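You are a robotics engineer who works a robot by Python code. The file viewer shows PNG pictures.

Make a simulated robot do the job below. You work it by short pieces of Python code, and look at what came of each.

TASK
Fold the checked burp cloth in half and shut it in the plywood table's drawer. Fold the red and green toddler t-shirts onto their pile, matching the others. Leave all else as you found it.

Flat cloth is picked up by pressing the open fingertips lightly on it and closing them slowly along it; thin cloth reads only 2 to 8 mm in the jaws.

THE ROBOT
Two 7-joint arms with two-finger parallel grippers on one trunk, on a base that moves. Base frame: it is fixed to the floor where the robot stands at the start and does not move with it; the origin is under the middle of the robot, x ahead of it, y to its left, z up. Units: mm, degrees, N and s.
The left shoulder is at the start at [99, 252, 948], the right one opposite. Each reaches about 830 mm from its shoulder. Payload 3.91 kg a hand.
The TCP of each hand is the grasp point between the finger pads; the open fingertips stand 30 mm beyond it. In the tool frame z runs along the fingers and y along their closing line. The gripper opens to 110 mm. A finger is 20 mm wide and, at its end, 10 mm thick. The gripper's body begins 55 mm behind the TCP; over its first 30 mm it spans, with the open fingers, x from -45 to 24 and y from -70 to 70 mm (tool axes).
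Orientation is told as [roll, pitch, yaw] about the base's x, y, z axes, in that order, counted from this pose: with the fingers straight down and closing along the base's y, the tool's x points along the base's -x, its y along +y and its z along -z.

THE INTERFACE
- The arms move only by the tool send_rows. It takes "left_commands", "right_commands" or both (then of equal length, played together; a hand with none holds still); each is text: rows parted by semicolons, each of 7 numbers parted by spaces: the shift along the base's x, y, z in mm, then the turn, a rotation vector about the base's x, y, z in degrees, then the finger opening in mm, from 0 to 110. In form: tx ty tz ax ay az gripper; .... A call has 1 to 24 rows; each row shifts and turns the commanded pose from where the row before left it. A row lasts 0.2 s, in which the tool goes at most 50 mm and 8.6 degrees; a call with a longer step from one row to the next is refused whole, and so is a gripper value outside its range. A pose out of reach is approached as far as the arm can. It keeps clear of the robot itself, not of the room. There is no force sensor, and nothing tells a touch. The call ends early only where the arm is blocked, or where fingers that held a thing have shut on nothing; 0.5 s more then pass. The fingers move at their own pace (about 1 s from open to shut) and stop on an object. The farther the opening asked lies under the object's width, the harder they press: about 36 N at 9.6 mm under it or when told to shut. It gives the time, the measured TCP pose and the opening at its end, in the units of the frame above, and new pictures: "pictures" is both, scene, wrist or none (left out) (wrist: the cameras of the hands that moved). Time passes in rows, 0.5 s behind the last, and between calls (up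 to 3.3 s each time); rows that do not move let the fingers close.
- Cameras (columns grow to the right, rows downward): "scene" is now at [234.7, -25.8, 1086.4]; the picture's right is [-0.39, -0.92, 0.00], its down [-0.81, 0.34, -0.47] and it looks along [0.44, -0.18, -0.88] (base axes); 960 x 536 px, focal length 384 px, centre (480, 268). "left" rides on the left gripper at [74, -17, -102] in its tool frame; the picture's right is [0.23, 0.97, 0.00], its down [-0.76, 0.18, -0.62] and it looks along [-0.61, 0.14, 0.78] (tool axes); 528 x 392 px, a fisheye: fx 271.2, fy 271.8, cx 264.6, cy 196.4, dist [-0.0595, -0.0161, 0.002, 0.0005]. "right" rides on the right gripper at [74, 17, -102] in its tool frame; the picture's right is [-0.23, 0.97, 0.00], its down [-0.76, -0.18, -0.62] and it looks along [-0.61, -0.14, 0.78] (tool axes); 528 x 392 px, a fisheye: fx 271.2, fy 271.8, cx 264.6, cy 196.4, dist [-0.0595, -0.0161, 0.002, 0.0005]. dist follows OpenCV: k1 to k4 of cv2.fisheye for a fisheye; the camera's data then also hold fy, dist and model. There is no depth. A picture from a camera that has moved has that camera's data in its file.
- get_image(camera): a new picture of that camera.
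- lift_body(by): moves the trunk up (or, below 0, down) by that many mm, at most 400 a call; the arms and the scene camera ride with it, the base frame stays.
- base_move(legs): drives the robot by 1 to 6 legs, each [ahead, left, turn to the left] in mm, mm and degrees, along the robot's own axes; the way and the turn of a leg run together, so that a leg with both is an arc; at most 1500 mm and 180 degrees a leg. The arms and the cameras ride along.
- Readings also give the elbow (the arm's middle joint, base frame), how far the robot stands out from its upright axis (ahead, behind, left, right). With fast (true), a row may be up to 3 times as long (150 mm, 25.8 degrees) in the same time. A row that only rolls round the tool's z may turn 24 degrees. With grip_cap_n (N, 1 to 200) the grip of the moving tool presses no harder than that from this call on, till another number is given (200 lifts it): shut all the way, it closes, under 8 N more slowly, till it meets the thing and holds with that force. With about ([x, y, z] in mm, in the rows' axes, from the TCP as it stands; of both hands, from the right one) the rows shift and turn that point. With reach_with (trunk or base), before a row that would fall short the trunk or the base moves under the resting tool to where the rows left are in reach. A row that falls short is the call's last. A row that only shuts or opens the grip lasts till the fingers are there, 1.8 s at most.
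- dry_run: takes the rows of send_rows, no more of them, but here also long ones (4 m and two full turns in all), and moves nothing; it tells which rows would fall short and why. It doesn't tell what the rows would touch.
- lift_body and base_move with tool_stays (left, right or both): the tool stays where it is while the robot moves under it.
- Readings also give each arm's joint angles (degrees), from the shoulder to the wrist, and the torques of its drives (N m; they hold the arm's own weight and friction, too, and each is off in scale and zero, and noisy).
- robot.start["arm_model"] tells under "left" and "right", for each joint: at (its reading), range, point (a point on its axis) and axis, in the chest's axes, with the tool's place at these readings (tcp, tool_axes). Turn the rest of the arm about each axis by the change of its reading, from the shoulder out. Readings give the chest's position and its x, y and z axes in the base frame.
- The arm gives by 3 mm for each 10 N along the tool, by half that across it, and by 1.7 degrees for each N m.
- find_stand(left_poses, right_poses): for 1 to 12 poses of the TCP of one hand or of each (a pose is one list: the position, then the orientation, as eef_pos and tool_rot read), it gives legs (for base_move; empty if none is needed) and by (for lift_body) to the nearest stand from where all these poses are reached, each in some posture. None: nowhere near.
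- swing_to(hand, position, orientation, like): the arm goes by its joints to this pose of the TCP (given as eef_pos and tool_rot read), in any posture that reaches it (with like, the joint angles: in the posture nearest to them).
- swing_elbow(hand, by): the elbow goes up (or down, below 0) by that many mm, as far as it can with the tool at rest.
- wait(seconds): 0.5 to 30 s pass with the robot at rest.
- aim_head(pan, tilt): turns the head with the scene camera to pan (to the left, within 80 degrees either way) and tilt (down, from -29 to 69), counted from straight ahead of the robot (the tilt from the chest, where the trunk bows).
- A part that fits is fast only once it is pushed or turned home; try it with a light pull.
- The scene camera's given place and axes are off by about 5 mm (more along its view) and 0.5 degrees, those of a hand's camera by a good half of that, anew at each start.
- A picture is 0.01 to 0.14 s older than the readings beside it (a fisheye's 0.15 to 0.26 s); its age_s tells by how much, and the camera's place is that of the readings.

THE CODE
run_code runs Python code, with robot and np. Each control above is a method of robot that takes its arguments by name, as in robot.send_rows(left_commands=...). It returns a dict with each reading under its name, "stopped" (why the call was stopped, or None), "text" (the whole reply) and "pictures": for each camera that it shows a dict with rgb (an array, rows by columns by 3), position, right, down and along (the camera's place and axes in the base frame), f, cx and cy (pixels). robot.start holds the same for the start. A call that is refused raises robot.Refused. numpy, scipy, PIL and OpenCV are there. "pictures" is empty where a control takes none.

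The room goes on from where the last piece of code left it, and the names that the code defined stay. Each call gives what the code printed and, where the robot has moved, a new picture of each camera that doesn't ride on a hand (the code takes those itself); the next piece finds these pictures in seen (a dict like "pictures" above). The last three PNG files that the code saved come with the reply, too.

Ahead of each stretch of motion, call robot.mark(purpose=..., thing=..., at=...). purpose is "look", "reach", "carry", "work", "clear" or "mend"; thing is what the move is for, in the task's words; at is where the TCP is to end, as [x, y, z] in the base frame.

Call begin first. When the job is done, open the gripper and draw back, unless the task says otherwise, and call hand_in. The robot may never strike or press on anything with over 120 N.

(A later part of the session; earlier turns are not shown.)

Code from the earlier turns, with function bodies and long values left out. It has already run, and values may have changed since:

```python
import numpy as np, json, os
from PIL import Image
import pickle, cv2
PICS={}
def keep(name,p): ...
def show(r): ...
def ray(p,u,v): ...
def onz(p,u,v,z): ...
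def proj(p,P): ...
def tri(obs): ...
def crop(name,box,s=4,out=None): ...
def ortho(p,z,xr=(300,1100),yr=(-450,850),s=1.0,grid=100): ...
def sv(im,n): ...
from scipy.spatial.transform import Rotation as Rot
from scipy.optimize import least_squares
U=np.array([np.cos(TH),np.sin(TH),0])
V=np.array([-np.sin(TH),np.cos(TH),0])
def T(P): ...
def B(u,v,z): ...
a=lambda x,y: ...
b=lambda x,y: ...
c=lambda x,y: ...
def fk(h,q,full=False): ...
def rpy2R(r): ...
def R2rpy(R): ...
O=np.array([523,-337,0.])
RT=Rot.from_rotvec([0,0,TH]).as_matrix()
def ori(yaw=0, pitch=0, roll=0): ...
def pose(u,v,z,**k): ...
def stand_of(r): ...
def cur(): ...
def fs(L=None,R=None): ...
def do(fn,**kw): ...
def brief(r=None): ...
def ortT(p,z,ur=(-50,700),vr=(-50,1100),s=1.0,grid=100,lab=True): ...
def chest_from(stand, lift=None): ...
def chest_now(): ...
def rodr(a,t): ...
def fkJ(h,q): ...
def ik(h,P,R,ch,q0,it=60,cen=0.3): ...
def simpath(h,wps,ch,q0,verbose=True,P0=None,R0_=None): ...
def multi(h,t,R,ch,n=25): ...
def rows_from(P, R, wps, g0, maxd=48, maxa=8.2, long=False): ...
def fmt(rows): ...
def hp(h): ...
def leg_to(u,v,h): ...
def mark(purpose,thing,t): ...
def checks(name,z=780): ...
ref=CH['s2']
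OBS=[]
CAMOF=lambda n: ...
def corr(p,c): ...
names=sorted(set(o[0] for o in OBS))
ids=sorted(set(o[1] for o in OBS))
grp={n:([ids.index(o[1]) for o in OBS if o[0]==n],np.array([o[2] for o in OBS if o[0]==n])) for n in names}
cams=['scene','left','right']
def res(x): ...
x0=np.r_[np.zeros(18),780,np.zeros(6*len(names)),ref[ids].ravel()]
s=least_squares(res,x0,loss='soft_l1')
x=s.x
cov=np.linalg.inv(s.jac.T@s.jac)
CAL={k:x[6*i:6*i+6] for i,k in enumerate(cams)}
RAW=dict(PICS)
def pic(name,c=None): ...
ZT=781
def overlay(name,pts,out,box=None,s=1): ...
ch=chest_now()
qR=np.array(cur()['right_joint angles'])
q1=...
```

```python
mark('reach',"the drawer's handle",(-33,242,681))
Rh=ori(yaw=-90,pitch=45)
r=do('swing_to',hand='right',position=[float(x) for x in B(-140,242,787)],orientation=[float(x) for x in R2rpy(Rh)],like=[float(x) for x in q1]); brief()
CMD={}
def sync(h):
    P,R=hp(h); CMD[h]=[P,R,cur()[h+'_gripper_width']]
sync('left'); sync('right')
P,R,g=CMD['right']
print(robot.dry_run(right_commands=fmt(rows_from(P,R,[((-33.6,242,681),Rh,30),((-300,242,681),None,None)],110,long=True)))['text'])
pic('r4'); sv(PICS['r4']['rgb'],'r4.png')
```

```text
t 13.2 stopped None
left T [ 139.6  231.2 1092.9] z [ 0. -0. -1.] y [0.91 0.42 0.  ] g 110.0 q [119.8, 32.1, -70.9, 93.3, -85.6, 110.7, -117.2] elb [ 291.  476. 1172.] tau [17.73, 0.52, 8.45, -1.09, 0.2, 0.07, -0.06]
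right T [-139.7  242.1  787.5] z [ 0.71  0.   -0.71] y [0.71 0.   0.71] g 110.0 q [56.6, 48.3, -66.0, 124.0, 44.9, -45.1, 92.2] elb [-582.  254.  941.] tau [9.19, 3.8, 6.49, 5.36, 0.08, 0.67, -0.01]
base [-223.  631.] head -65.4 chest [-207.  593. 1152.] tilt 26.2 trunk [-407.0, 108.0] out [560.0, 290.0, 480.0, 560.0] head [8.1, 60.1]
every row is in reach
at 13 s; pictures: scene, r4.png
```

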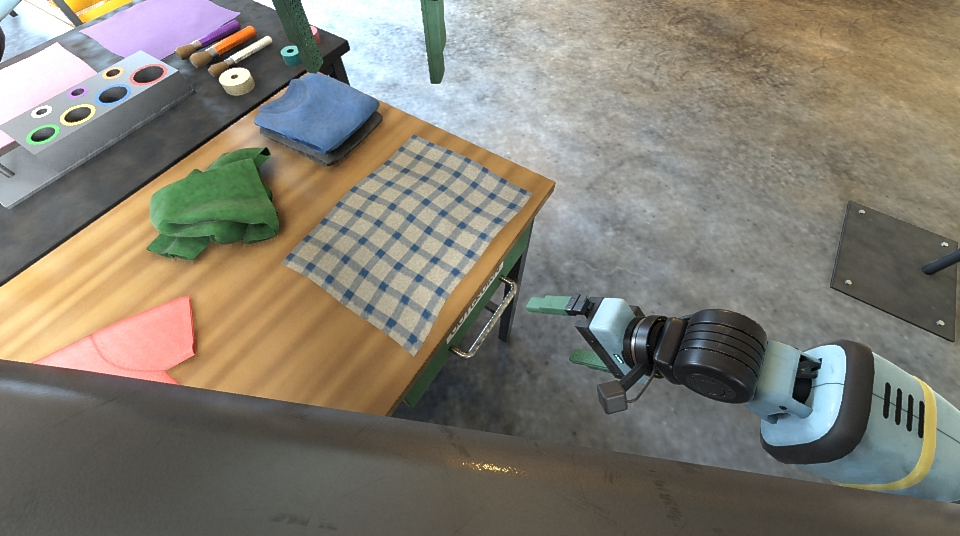

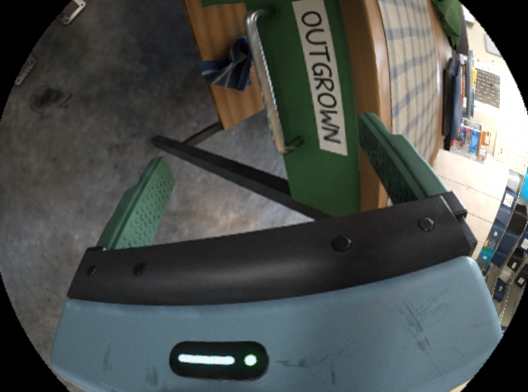

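```python
def build(segs,maxd=45,maxa=8.0,long=False):
    st={h:[CMD[h][0].copy(),CMD[h][1].copy(),CMD[h][2]] for h in CMD}
    used=[h for h in ['left','right'] if any(h[0].upper() in s for s in segs)]
    rows={h:[] for h in used}
    for s in segs:
        tg={}; n=s.get('n',1)
        for h in used:
            P,R,g=st[h]; w=s.get(h[0].upper()) or (None,None,None); w=tuple(w)+(None,)*(3-len(w))
            Pn=B(*w[0]) if w[0] is not None else P; Rn=w[1] if w[1] is not None else R; gn=w[2] if w[2] is not None else g
            rv=Rot.from_matrix(Rn@R.T).as_rotvec(degrees=True); tg[h]=(Pn,Rn,gn,rv)
            if not long: n=max(n,int(np.ceil(max(np.linalg.norm(Pn-P)/s.get('d',maxd),np.linalg.norm(rv)/maxa)-1e-6)))
        if long: n=1
        for h in used:
            P,R,g=st[h]; Pn,Rn,gn,rv=tg[h]
            for k in range(1,n+1): rows[h].append(np.r_[(Pn-P)/n,rv/n,gn if s.get('gnow') else g+(gn-g)*k/n])
            st[h]=[Pn,Rn,gn]
    return rows,st
def dry(segs):
    rows,st=build(segs,long=True)
    print('DRY',robot.dry_run(**{h+'_commands':fmt(rows[h]) for h in rows})['text'])
def move(segs,quiet=False,**kw):
    rows,st=build(segs); n=len(next(iter(rows.values()))); nc=int(np.ceil(n/24)); i=0
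    for c_ in range(nc):
        j=min(n,i+24) if nc>1 else n
        r=do('send_rows',**{h+'_commands':fmt(rows[h][i:j]) for h in rows},**kw)
        if r['stopped']:
            print('STOPPED',r['stopped']); brief()
            for h in rows:
                sync(h); CMD[h][2]=rows[h][j-1][6]
            return r
        i=j
    for h in rows: CMD[h]=st[h]
    if not quiet:
        for h in rows:
            P,R=hp(h); print(h,'T',T(P).round(1),'dev',(T(P)-T(CMD[h][0])).round(1),'ang',round(np.degrees(Rot.from_matrix(R@CMD[h][1].T).magnitude()),1),'g',r[h+'_gripper_width'],'q',np.round(r[h+'_joint angles']),'tau',r[h+'_joint torques'])
        print('t',r['time_s'],'rows',n)
    return r
r=move([dict(R=((-80,242,727.5),Rh,30),n=5,gnow=1),dict(R=((-34,242,681.5),None,30),n=3),dict(R=(None,None,0))])
pic('r5'); sv(PICS['r5']['rgb'],'r5.png')
```

```text
right T [-31.4 242.7 683.8] dev [2.6 0.7 2.3] ang 0.2 g 11.8 q [ 56.  26. -71.  95.  39. -38.  87.] tau [9.28, 2.53, 3.65, 3.72, -0.05, -0.68, 0.06]
t 15.7 rows 9
at 16 s; pictures: scene, r5.png
```

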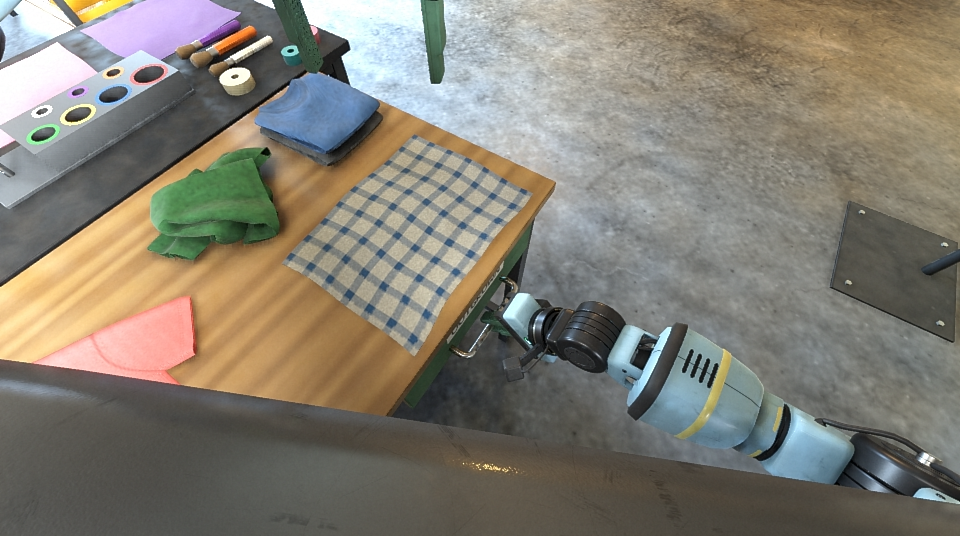

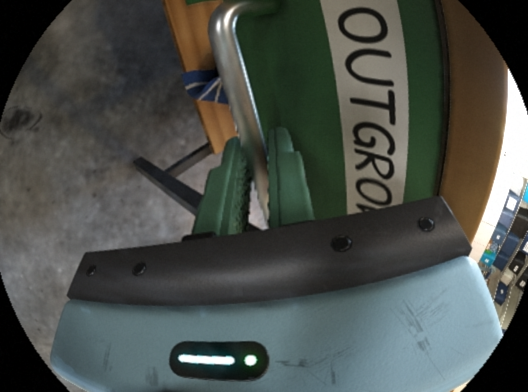

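```python
mark('work',"the drawer",(-232,242.7,685))
r=move([dict(R=((-50,242.7,685),None,0),n=2),dict(R=((-232,242.7,685),None,0),d=32)])
pic('s6');pic('r6'); sv(PICS['r6']['rgb'],'r6.png'); pic('l6'); sv(PICS['l6']['rgb'],'l6.png')
```

```text
right T [-225.7  243.9  683.5] dev [ 6.3  1.2 -1.5] ang 0.4 g 11.8 q [ 48.  57. -73. 113.  48. -22.  79.] tau [6.74, 13.36, 5.6, 3.86, -0.04, -0.53, 0.1]
t 17.8 rows 8
at 18 s; pictures: scene, r6.png, l6.png
```

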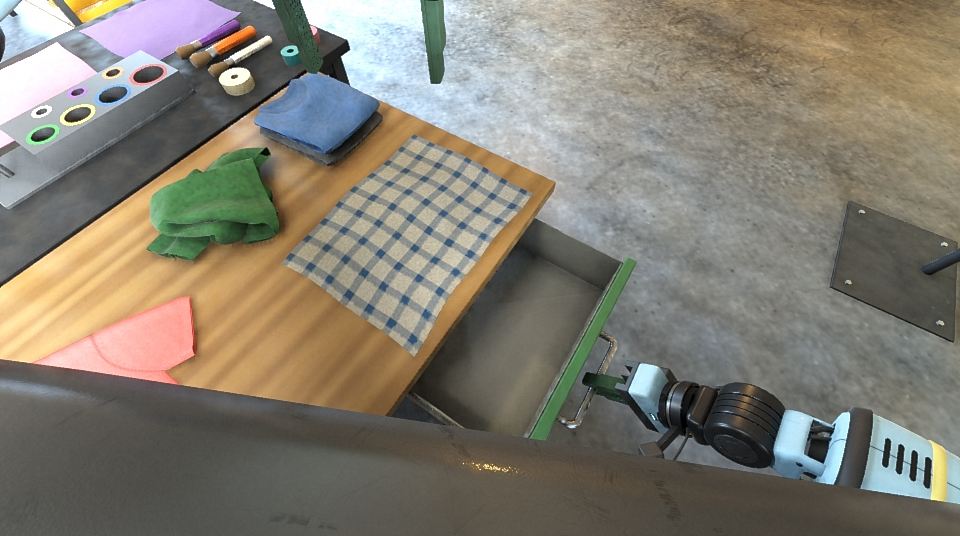

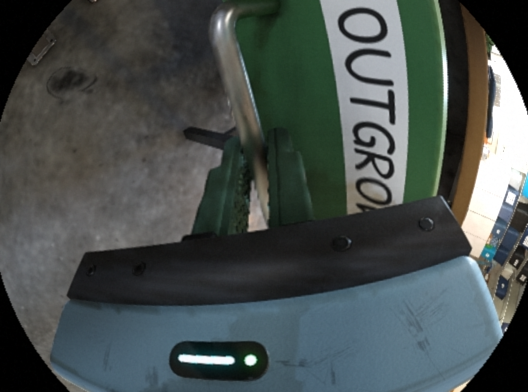

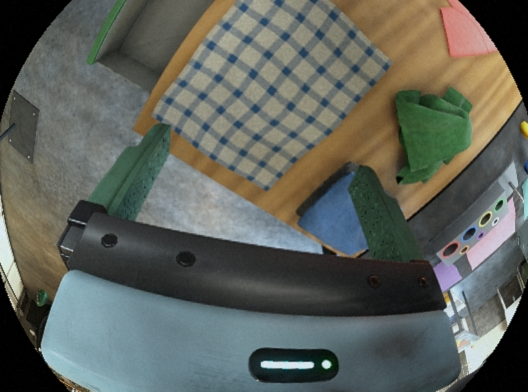

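```python
def crop(name,box,s=4,out=None,gam=1.0):
    p=PICS[name] if isinstance(name,str) else name
    im=Image.fromarray((255*(p['rgb']/255.)**gam).astype(np.uint8)).crop(box); im=im.resize((im.width*s,im.height*s),Image.BICUBIC); im.save(out or 'crop.png')
crop('s6',(380,190,660,460),4,'c1.png',0.6)
crop('l6',(70,0,230,130),6,'c2.png',0.6)
```

```text
at 18 s; pictures: c1.png, c2.png
```

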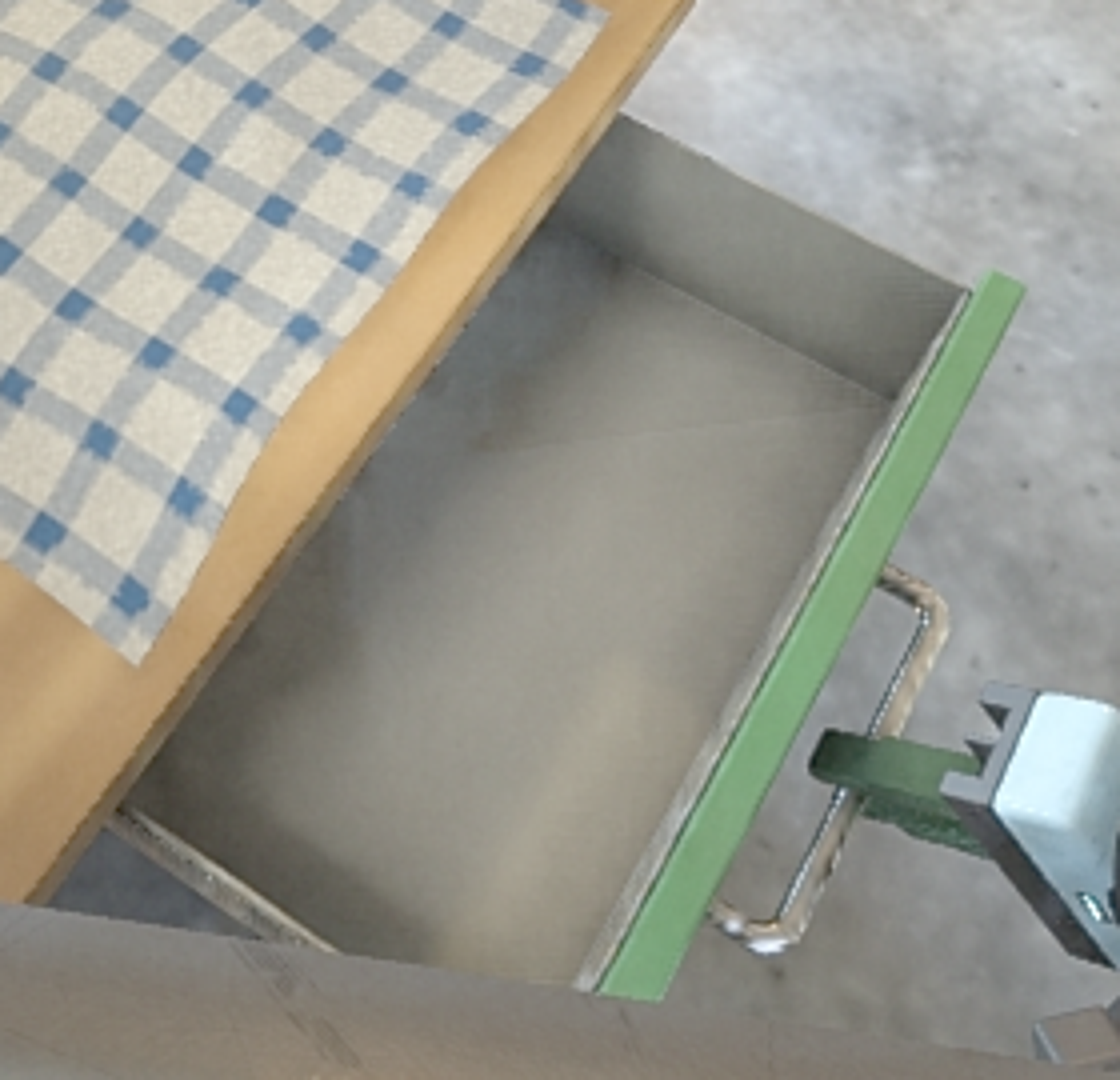

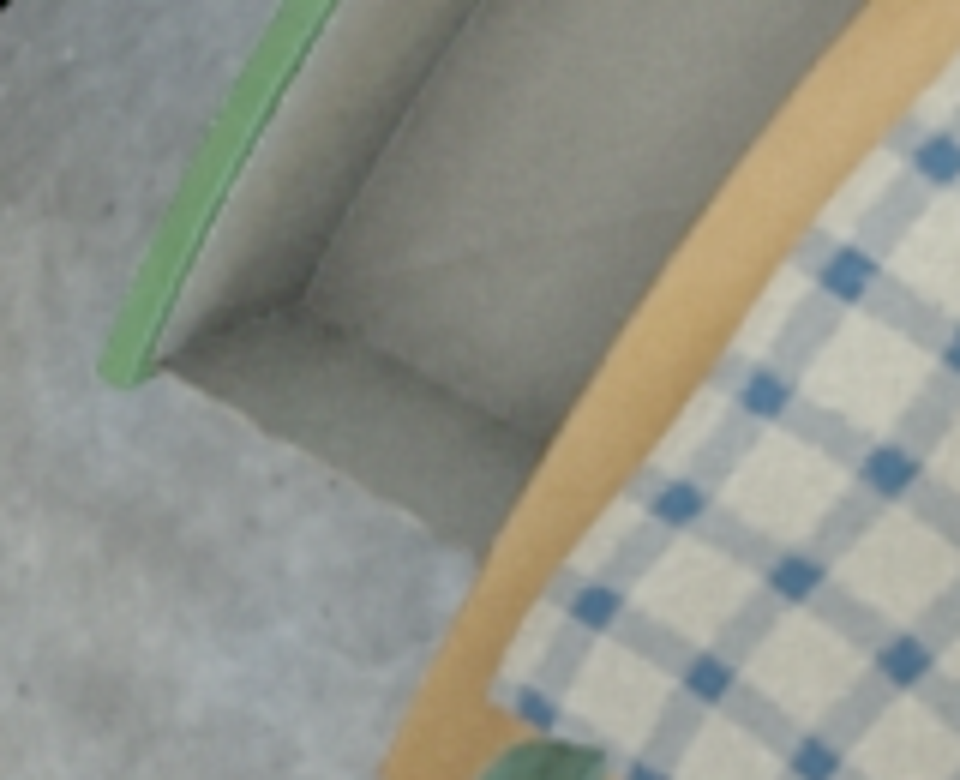

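```python
a=lambda x,y:('s6',380+x/4-.5,190+y/4-.5); b=lambda x,y:('l6',70+x/6-.5,y/6-.5)
for n,o in dict(floorcorner=[a(893,402),b(303,302)],topcorner=[a(965,292),b(162,362)],front=[a(1026,287),b(100,378)]).items():
    X,e=tri(o); print(n,T(X).round(),e)
print(T(onz(PICS['s6'],*a(125,805)[1:],735)).round(),T(onz(PICS['s6'],*a(560,222)[1:],640)).round(),T(onz(PICS['s6'],*a(130,790)[1:],640)).round())
```

```text
floorcorner [-159.   60.  627.] [3.0, 3.0]
topcorner [-160.   58.  729.] [3.1, 3.1]
front [-181.   45.  734.] [2.3, 2.3]
[  8. 419. 735.] [ 24.  62. 640.] [ 34. 405. 640.]
at 18 s; pictures: none, as the robot has not moved
```

```python
mark('work',"the drawer",(-292,243.5,684))
r=move([dict(R=((-292,243.7,684),None,0),d=12)])
pic('s7'); crop('s7',(380,190,720,480),3,'c1.png',0.6)
```

```text
right T [-284.6  244.2  683.4] dev [ 7.4  0.5 -0.6] ang 0.6 g 11.8 q [ 50.  66. -79. 114.  57. -13.  70.] tau [4.69, 15.25, 3.96, 1.64, -0.13, -0.87, 0.09]
t 19.3 rows 6
at 19 s; pictures: scene, c1.png
```

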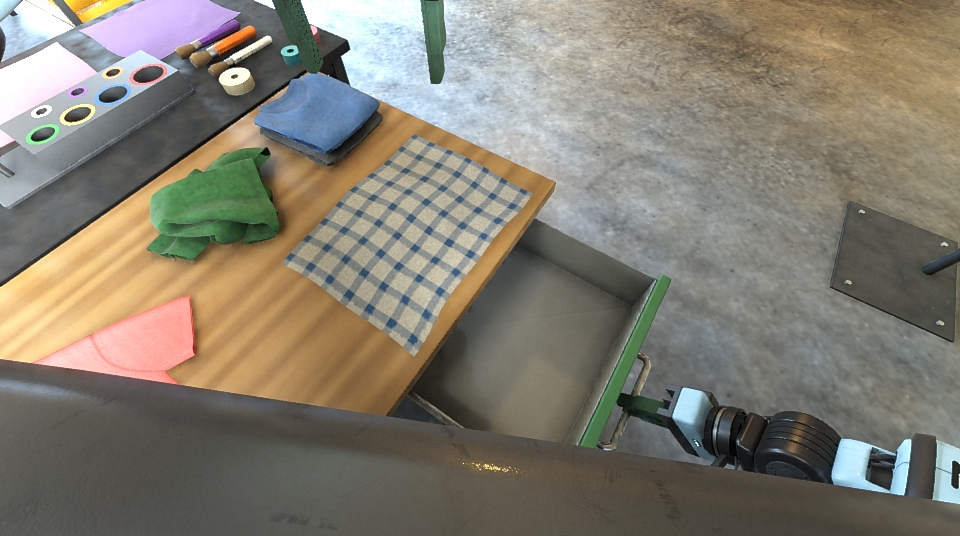

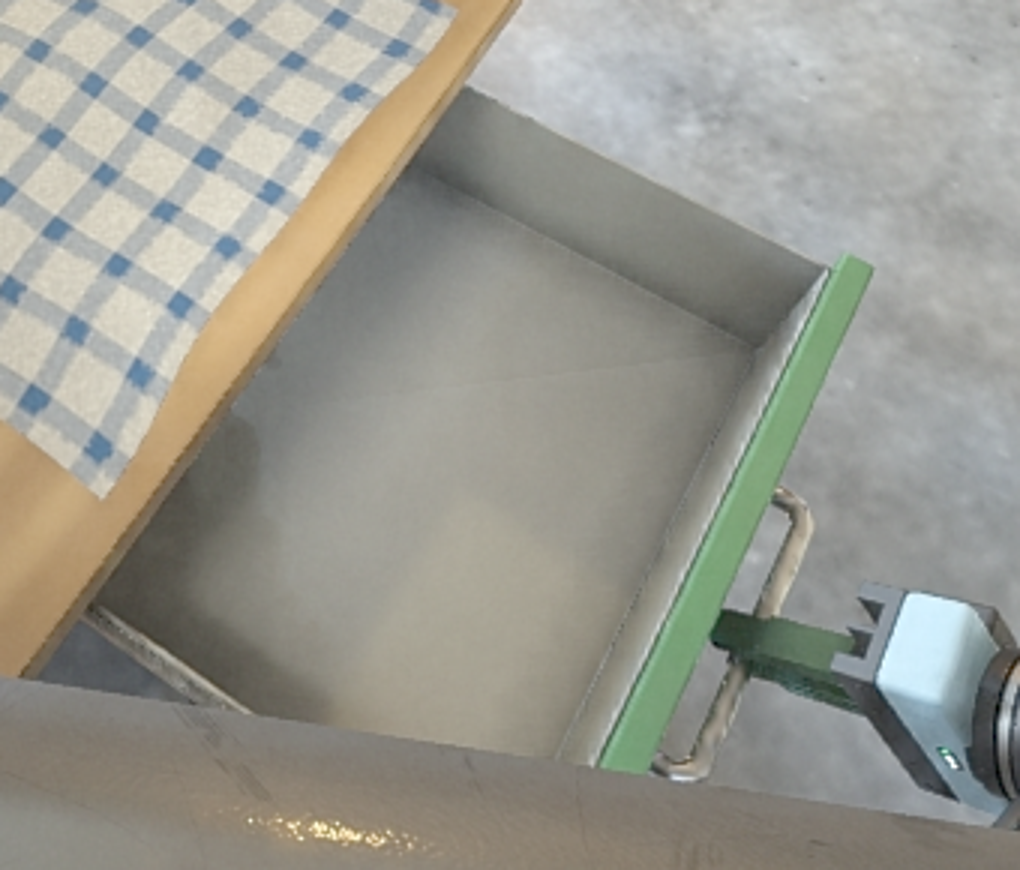

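```python
sync('left')
app=[dict(R=((-285,244,683.5),None,30),n=2,gnow=1),
     dict(R=((-313,244,712),None,32),n=2),
     dict(R=((-270,238,800),ori(yaw=-80,pitch=40),40),L=((170,227,1050),ori(yaw=-52),40),gnow=1),
     dict(R=((-90,222,885),ori(yaw=-32,pitch=15),40),L=((245,215,930),ori(yaw=-18),40)),
     dict(R=((45,215,850),ori(),40),L=((279,210,850),ori(),40))]
def pair(c,half,ang,g=None,**k):
    # c centre; ang = direction from right hand to left hand, from +u
    d=np.array([np.cos(np.radians(ang)),np.sin(np.radians(ang)),0])*half; c=np.array(c,float)
    return dict(L=(tuple(c+d),ori(yaw=ang),g),R=(tuple(c-d),ori(yaw=ang),g),**k)
rest=[dict(R=((45,215,809),),L=((279,210,809),)),pair((162,212,1000),117,0),pair((75,222,1005),117,30),pair((-10,232,1005),117,60),pair((-100,241,990),117,90),pair((-90,241,880),117,90),pair((-25,241,830),117,90),pair((-178,241,680),117,90),pair((-178,241,830),117,90)]
dry(app+rest)
```

```text
DRY every row is in reach
at 19 s; pictures: scene
```

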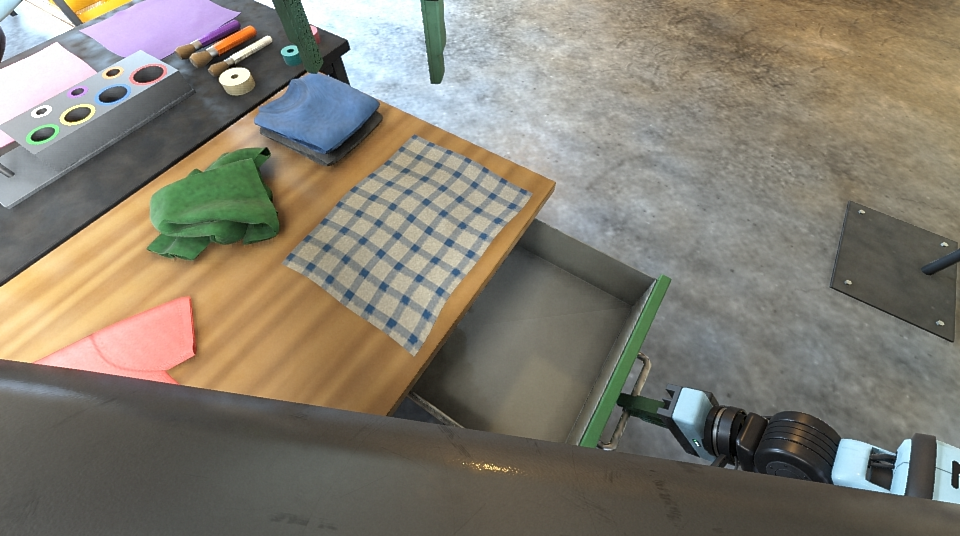

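```python
mark('clear',"the drawer's handle",(-313,244,712))
move(app[:2])
mark('reach',"the checked burp cloth",(45,215,809))
move(app[2:-1]+[dict(R=((45,215,835),ori(),40),L=((279,210,835),ori(),40))])
pic('s8');pic('l8');pic('r8')
def hands(i,s=1):
    im=np.hstack([PICS[f'l{i}']['rgb'],PICS[f'r{i}']['rgb']]); 
    if s!=1: im=cv2.resize(im,None,fx=s,fy=s,interpolation=cv2.INTER_CUBIC)
    sv(im,'hands.png')
hands(8,1.4); brief()
```

```text
right T [-312.5  242.8  712. ] dev [ 0.5 -1.2  0. ] ang 0.2 g 31.7 q [ 52.  74. -81. 119.  63. -12.  66.] tau [6.08, 9.75, 4.55, 4.84, 0.16, 0.44, -0.03]
t 20.6 rows 4
left T [278.1 210.7 835.4] dev [-0.9  0.7  0.4] ang 0.3 g 40.1 q [102.  39. -87.  75. -99.  82. -78.] tau [18.37, 2.54, 8.6, 0.77, 0.16, 0.04, -0.07]
right T [ 45.3 214.5 834.5] dev [ 0.3 -0.5 -0.5] ang 0.4 g 39.7 q [ 99.  -1. -88.  73.  73. -87.   9.] tau [18.16, -1.97, 7.67, 2.53, -0.07, -0.01, 0.06]
t 24.1 rows 15
t 24.1 stopped None
left T [278.1 210.7 835.4] z [ 0.  0. -1.] y [0. 1. 0.] g 40.1 q [101.6, 38.7, -86.7, 74.6, -99.4, 81.7, -78.5] elb [ 310.  513. 1076.] tau [18.37, 2.54, 8.6, 0.77, 0.16, 0.04, -0.07]
right T [ 45.3 214.5 834.5] z [ 0.   -0.01 -1.  ] y [ 0.    1.   -0.01] g 39.7 q [99.0, -1.2, -87.8, 72.7, 72.6, -87.3, 8.8] elb [-262.  198. 1047.] tau [18.16, -1.97, 7.67, 2.53, -0.07, -0.01, 0.06]
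base [-223.  631.] head -65.4 chest [-207.  593. 1152.] tilt 26.1 trunk [-407.0, 108.0] out [660.0, 290.0, 500.0, 310.0] head [8.1, 60.1]
at 24 s; pictures: scene, hands.png
```

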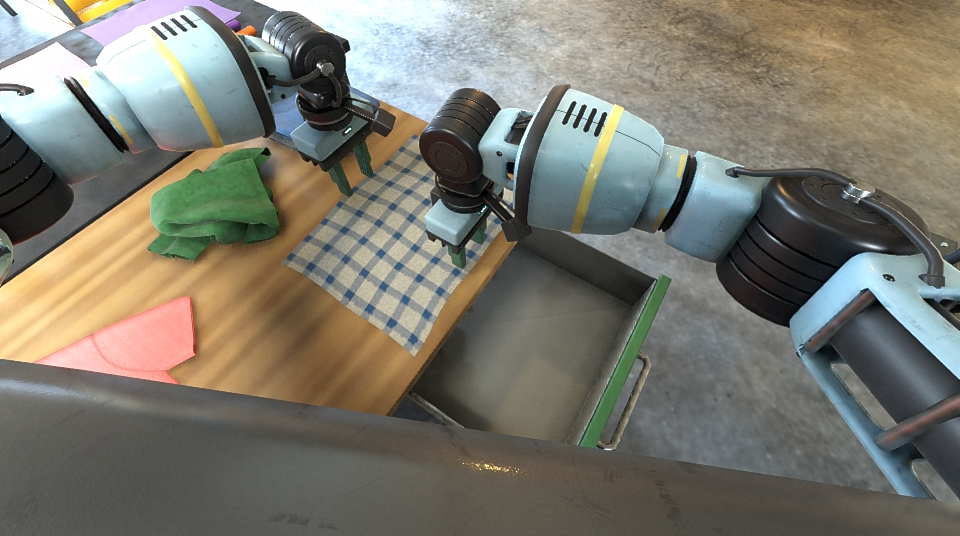

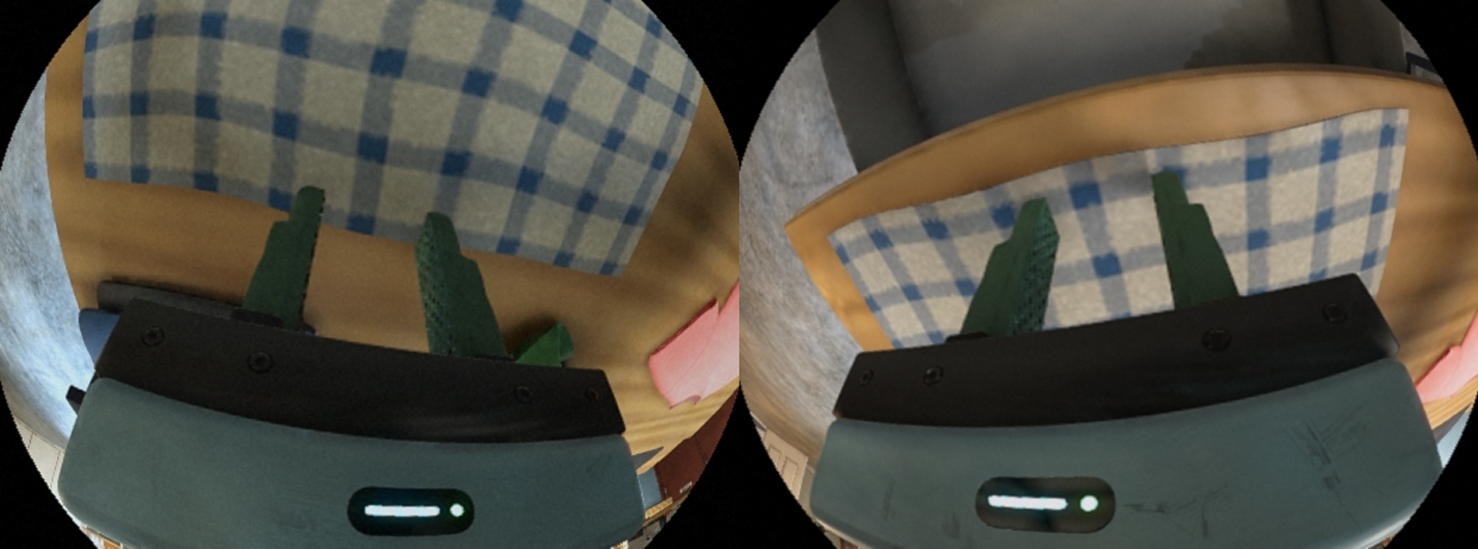

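```python
PTS=x[19+6*len(names):].reshape(-1,2)
for n in ['l8','r8']:
    pts=checks(n,781); ob=[]
    for p in pts:
        j=np.argmin(np.linalg.norm(PTS-p,axis=1))
        if np.linalg.norm(PTS[j]-p)<9: ob.append((B(*PTS[j],781.1),proj(PICS[n],B(p[0],p[1],781))))
    Pw=np.array([o[0] for o in ob]); uv=np.array([o[1] for o in ob])
    s=least_squares(lambda d:(proj(PICS[n],Pw+RT@d)-uv).ravel(),np.zeros(3),loss='soft_l1'); print(n,len(ob),'cloth offset as seen',s.x.round(1),np.sqrt(np.mean(s.fun**2)).round(2))
sv(np.hstack([ortT('l8',781,(-30,330),(-20,430),1.6,50),ortT('r8',781,(-30,330),(-20,430),1.6,50)]),'o1.png')
```

```text
l8 23 cloth offset as seen [ 5.5 -0.4 -0.8] 0.56
r8 18 cloth offset as seen [-1.2 -5.  -0.2] 0.55
at 24 s; pictures: o1.png
```

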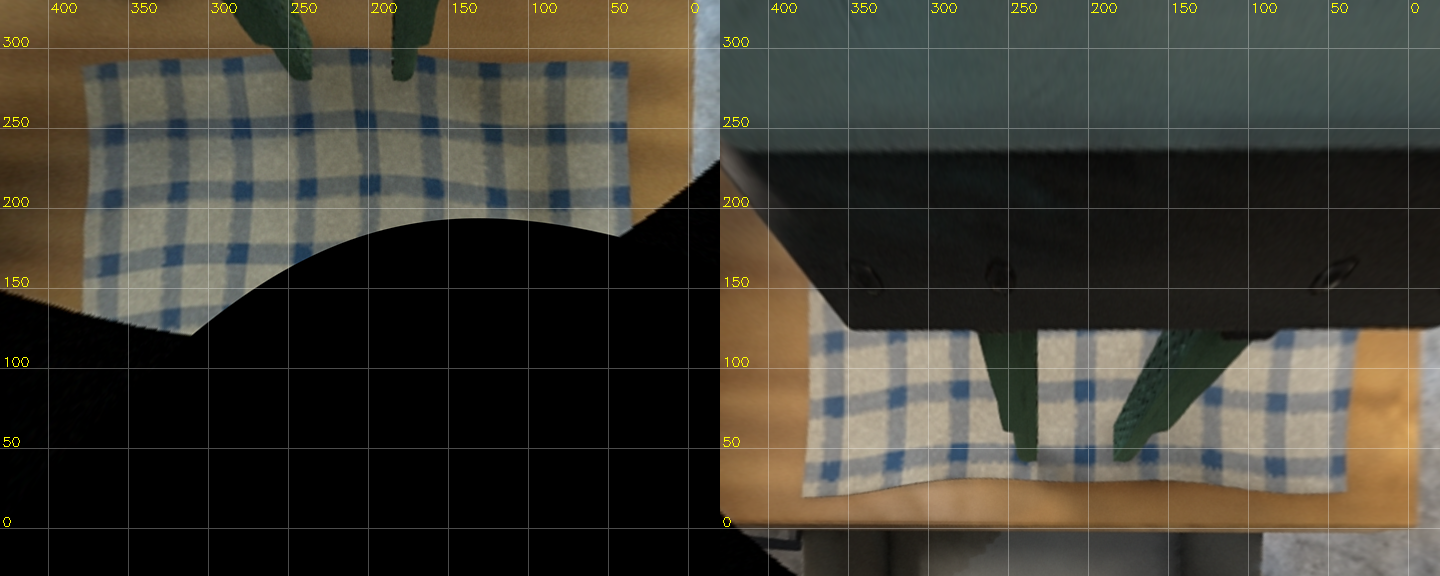

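```python
move([dict(R=((45,211,816),),L=((282,210,816),),n=1),dict(R=((45,211,809),),L=((282,210,809),),n=2)])
```

```text
left T [279.8 211.4 810.2] dev [-2.2  1.4  1.2] ang 0.2 g 40.1 q [  99.   38.  -87.   72. -100.   79.  -79.] tau [18.63, 2.88, 8.34, 1.09, 0.13, 0.03, -0.01]
right T [ 45.6 210.9 814.5] dev [ 0.6 -0.1  5.5] ang 0.5 g 39.7 q [ 98.  -2. -90.  70.  72. -85.   8.] tau [13.49, -1.58, 3.9, 0.93, -0.26, 0.16, -0.02]
t 24.9 rows 3
at 25 s; pictures: scene
```

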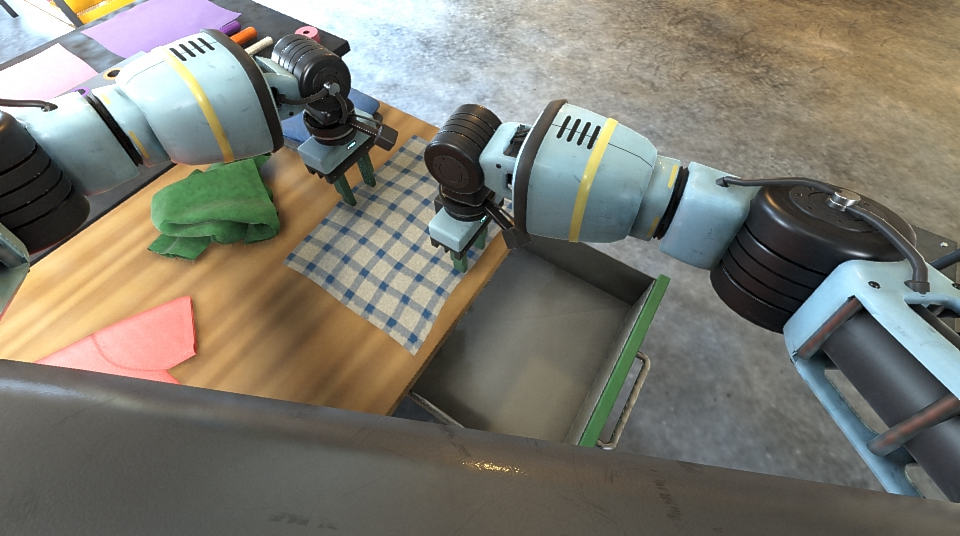

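```python
move([dict(R=((45,211,811),),L=((282,210,805),),n=1)])
```

```text
left T [280.  211.1 809.6] dev [-2.   1.1  4.6] ang 0.2 g 40.1 q [  99.   38.  -87.   72. -100.   79.  -80.] tau [14.69, 1.88, 6.56, -0.41, -0.01, -0.38, -0.14]
right T [ 45.5 211.1 814.5] dev [0.5 0.1 3.5] ang 0.6 g 39.7 q [ 98.  -2. -90.  70.  72. -84.   8.] tau [13.33, -0.74, 4.47, 1.22, -0.2, -0.05, -0.01]
t 25.4 rows 1
at 25 s; pictures: scene
```

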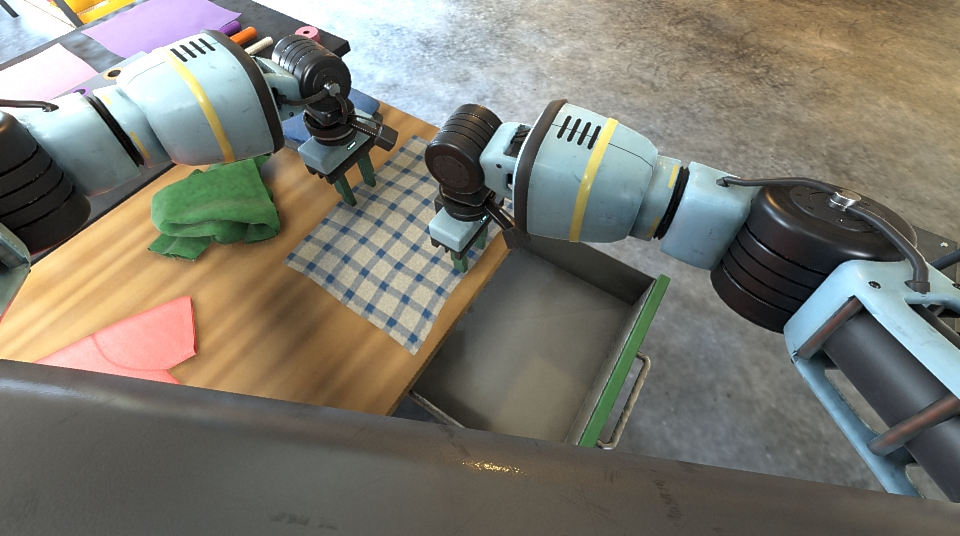

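```python
move([dict(R=(None,None,0),L=(None,None,0),n=7),dict(R=(None,None,0),L=(None,None,0),n=1)])
pic('s9');pic('l9');pic('r9');hands(9,1.4)
```

```text
left T [280.  210.5 809.4] dev [-2.   0.5  4.4] ang 0.4 g 2.3 q [  99.   38.  -87.   72. -101.   79.  -80.] tau [15.05, 2.2, 6.23, 0.41, 0.21, -0.03, -0.08]
right T [ 45.9 210.8 814.5] dev [ 0.9 -0.2  3.5] ang 0.4 g 2.7 q [ 98.  -2. -89.  70.  72. -85.   7.] tau [14.95, -1.47, 5.13, 1.39, -0.14, 0.04, 0.02]
t 33.2 rows 8
at 33 s; pictures: scene, hands.png
```

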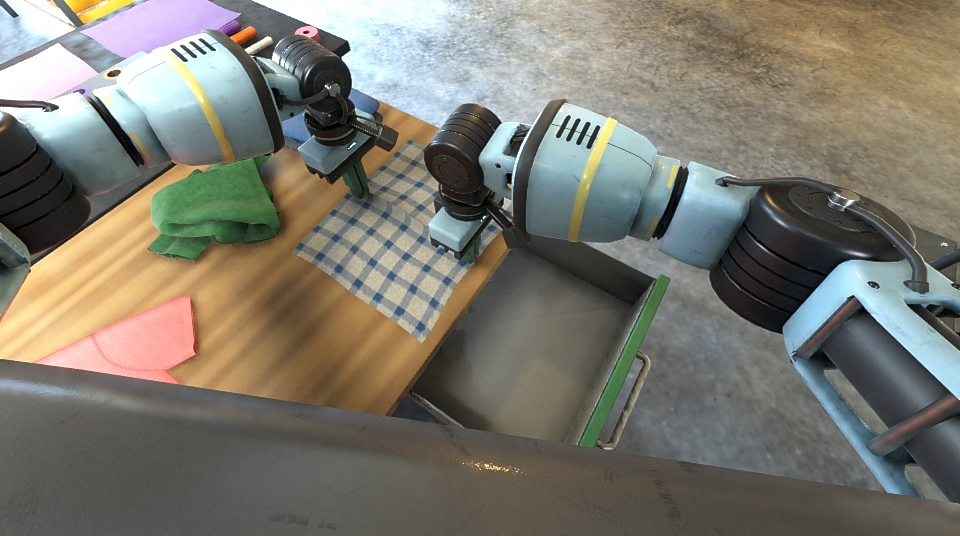

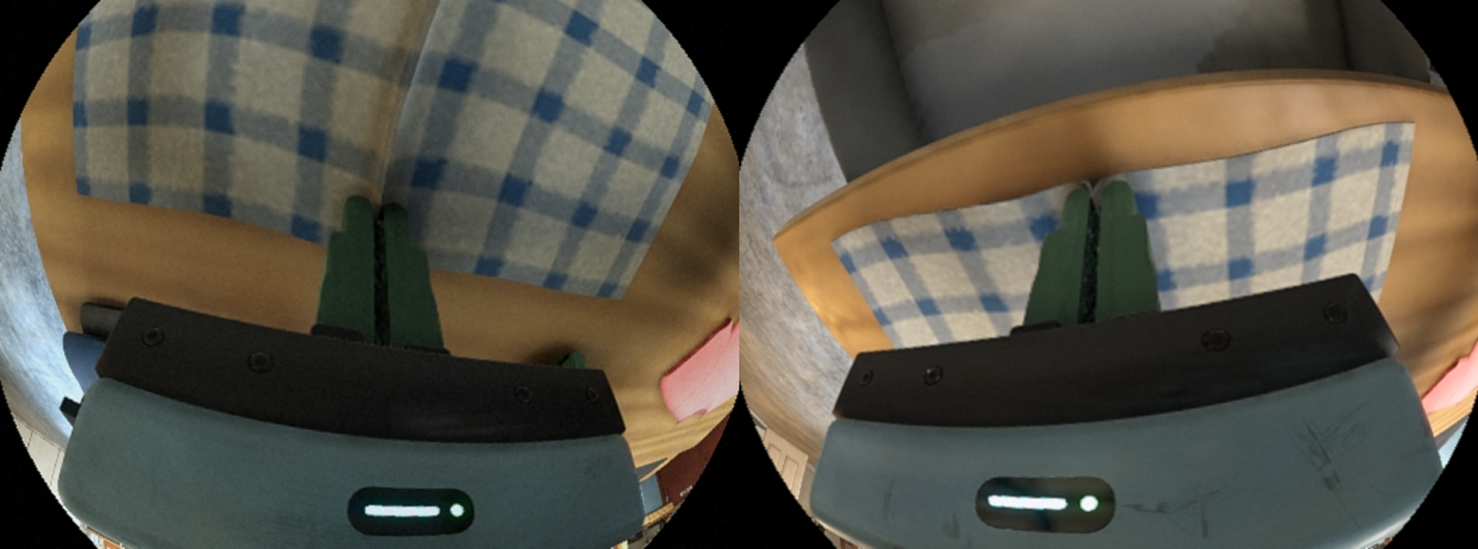

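```python
mark('work',"the checked burp cloth (fold in half)",(45,211,1000))
move([dict(R=((45,211,835),),L=((281,210,830),),n=2),dict(R=((45,211,1002),),L=((281,210,997),),d=35)])
pic('s10');pic('l10');pic('r10');hands(10,1.4)
```

```text
left T [280.2 210.8 997.7] dev [-0.8  0.8  0.7] ang 0.1 g 2.3 q [115.  40. -81.  78. -92.  99. -77.] tau [18.37, 0.81, 8.82, -0.55, 0.0, 0.02, -0.06]
right T [  45.5  210.8 1001.8] dev [ 0.5 -0.2 -0.2] ang 0.3 g 2.7 q [ 114.   -1.  -78.   76.   85. -101.   11.] tau [18.08, -0.46, 7.95, 0.77, 0.03, -0.17, -0.03]
t 35.2 rows 7
at 35 s; pictures: scene, hands.png
```

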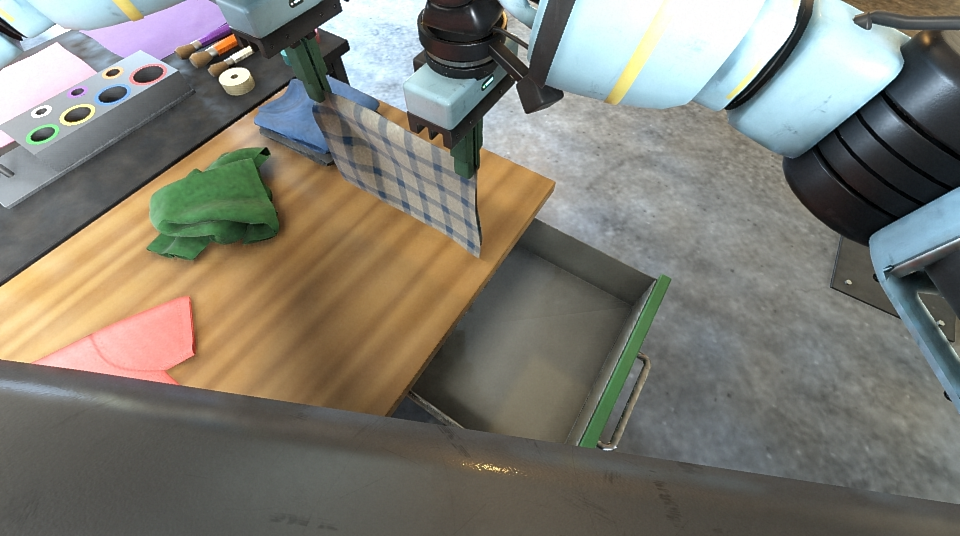

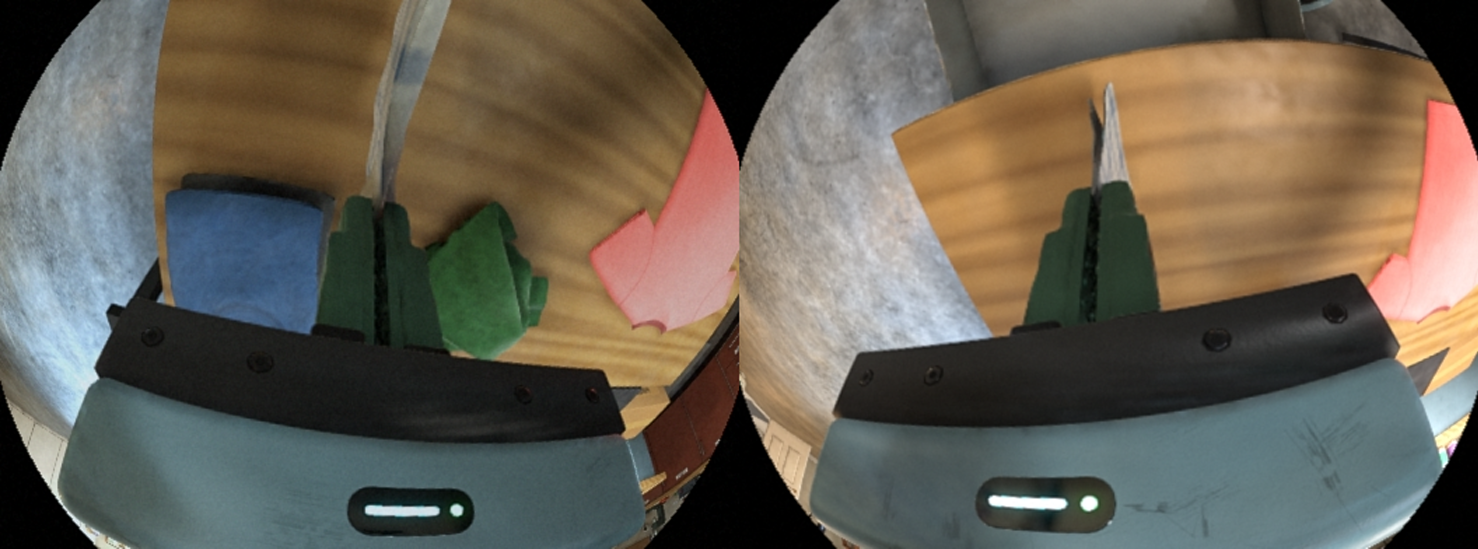

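```python
def pair(c,half,ang,g=None,dz=-4,**k):
    d=np.array([np.cos(np.radians(ang)),np.sin(np.radians(ang)),0])*half; c=np.array(c,float)
    return dict(L=(tuple(c+d+np.array([0,0,dz])),ori(yaw=ang),g),R=(tuple(c-d),ori(yaw=ang),g),**k)
mark('carry',"the checked burp cloth",(-178,124,694))
hw=117.5
move([pair((130,216,1005),hw,15),pair((85,222,1005),hw,30),pair((35,228,1005),hw,45),pair((-15,233,1000),hw,60),pair((-55,238,985),hw,75),pair((-70,241,945),hw,90),pair((-50,241,880),hw,90,d=35),pair((-28,241,828),hw,90,d=28)])
pic('s11');pic('l11');pic('r11');hands(11,1.4)
```

```text
left T [-29.9 358.7 824.9] dev [-1.9  0.2  0.9] ang 0.4 g 2.3 q [ 101.   26. -100.  125. -111.   84.   77.] tau [12.38, 0.68, 7.2, 2.34, 0.53, 0.18, -0.1]
right T [-27.  123.6 827.1] dev [ 1.   0.1 -0.9] ang 0.4 g 2.7 q [ 99.  12. -87.  74.  75. -86. -93.] tau [19.82, 0.36, 7.7, 1.81, -0.51, 0.01, 0.03]
t 39.4 rows 17
at 40 s; pictures: scene, hands.png
```

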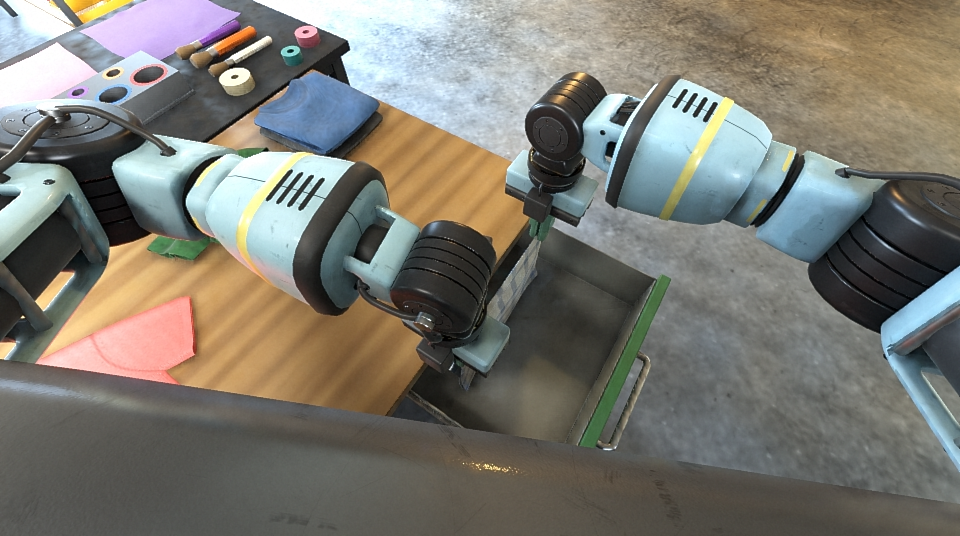

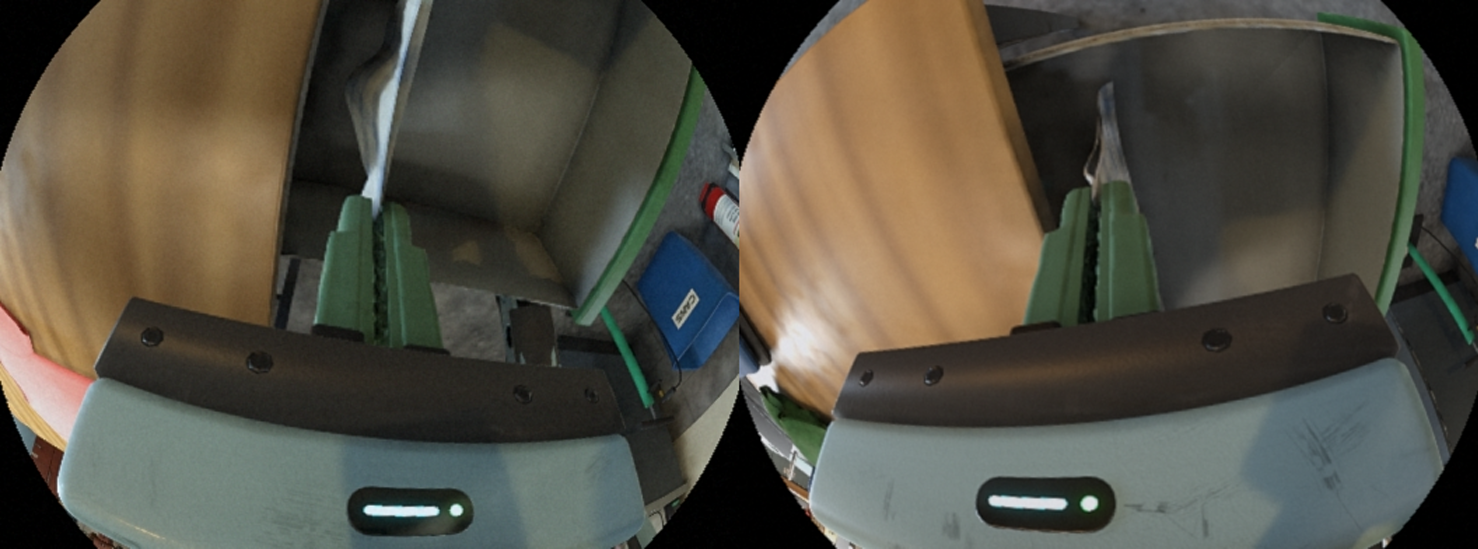

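```python
move([pair((-36,241,812),hw,90),pair((-58,241,796),hw,90),pair((-155,241,703),hw,90,d=28),pair((-180,241,694),hw,90,n=2)])
pic('s12');pic('l12');pic('r12');hands(12,1.4)
```

```text
left T [-181.6  359.1  691.6] dev [-1.6  0.6  1.6] ang 0.3 g 2.3 q [  84.   -1. -109.   98. -125.   79.   83.] tau [9.77, -2.85, 6.48, 3.41, 0.52, 0.13, -0.11]
right T [-173.3  123.6  697.2] dev [6.7 0.1 3.2] ang 1.3 g 2.7 q [ 87.  31. -93.  87.  66. -72. -94.] tau [12.94, 7.26, 2.83, -0.09, -0.37, -1.7, -0.22]
t 42.5 rows 9
at 42 s; pictures: scene, hands.png
```

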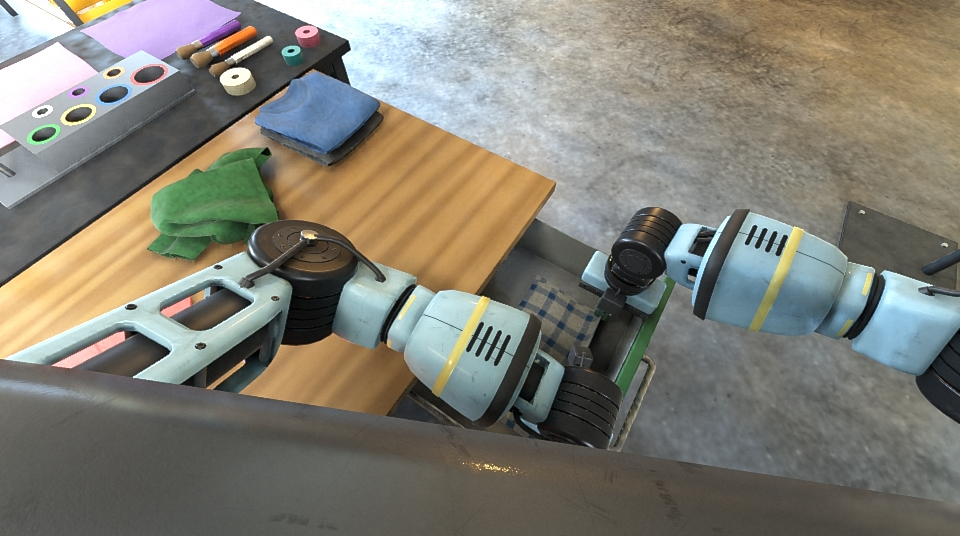

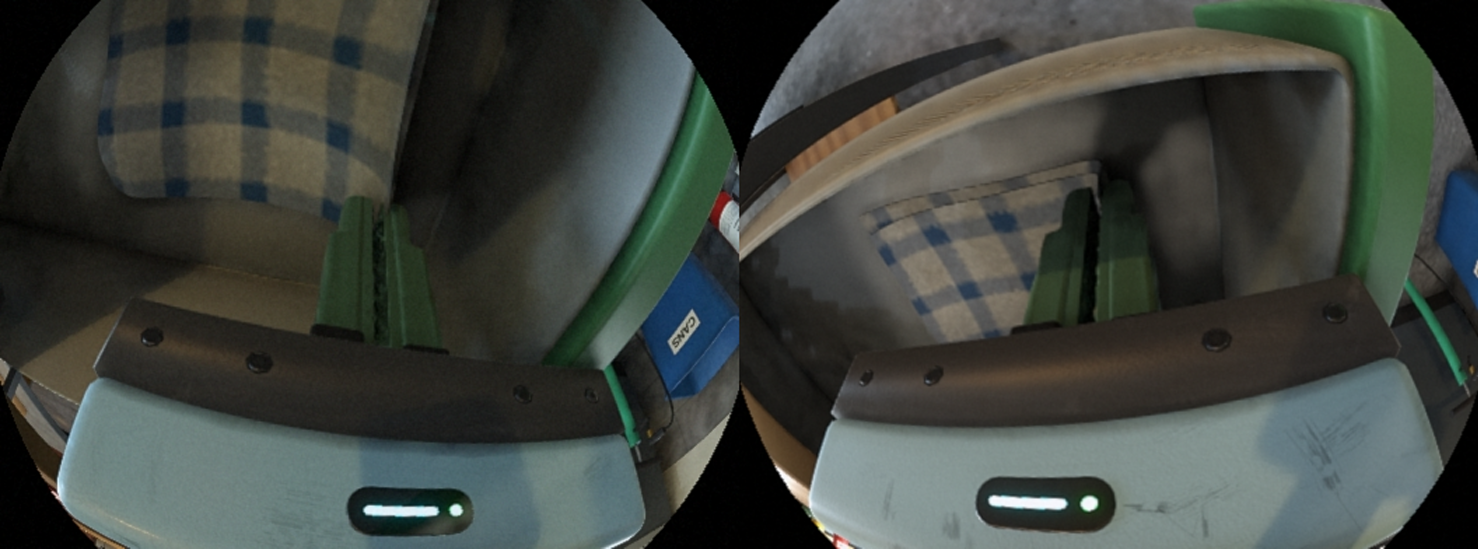

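```python
crop('l12',(40,0,320,200),4,'c1.png',0.55)
crop('r12',(60,80,300,260),4,'c2.png',0.55)
```

```text
at 42 s; pictures: c1.png, c2.png
```

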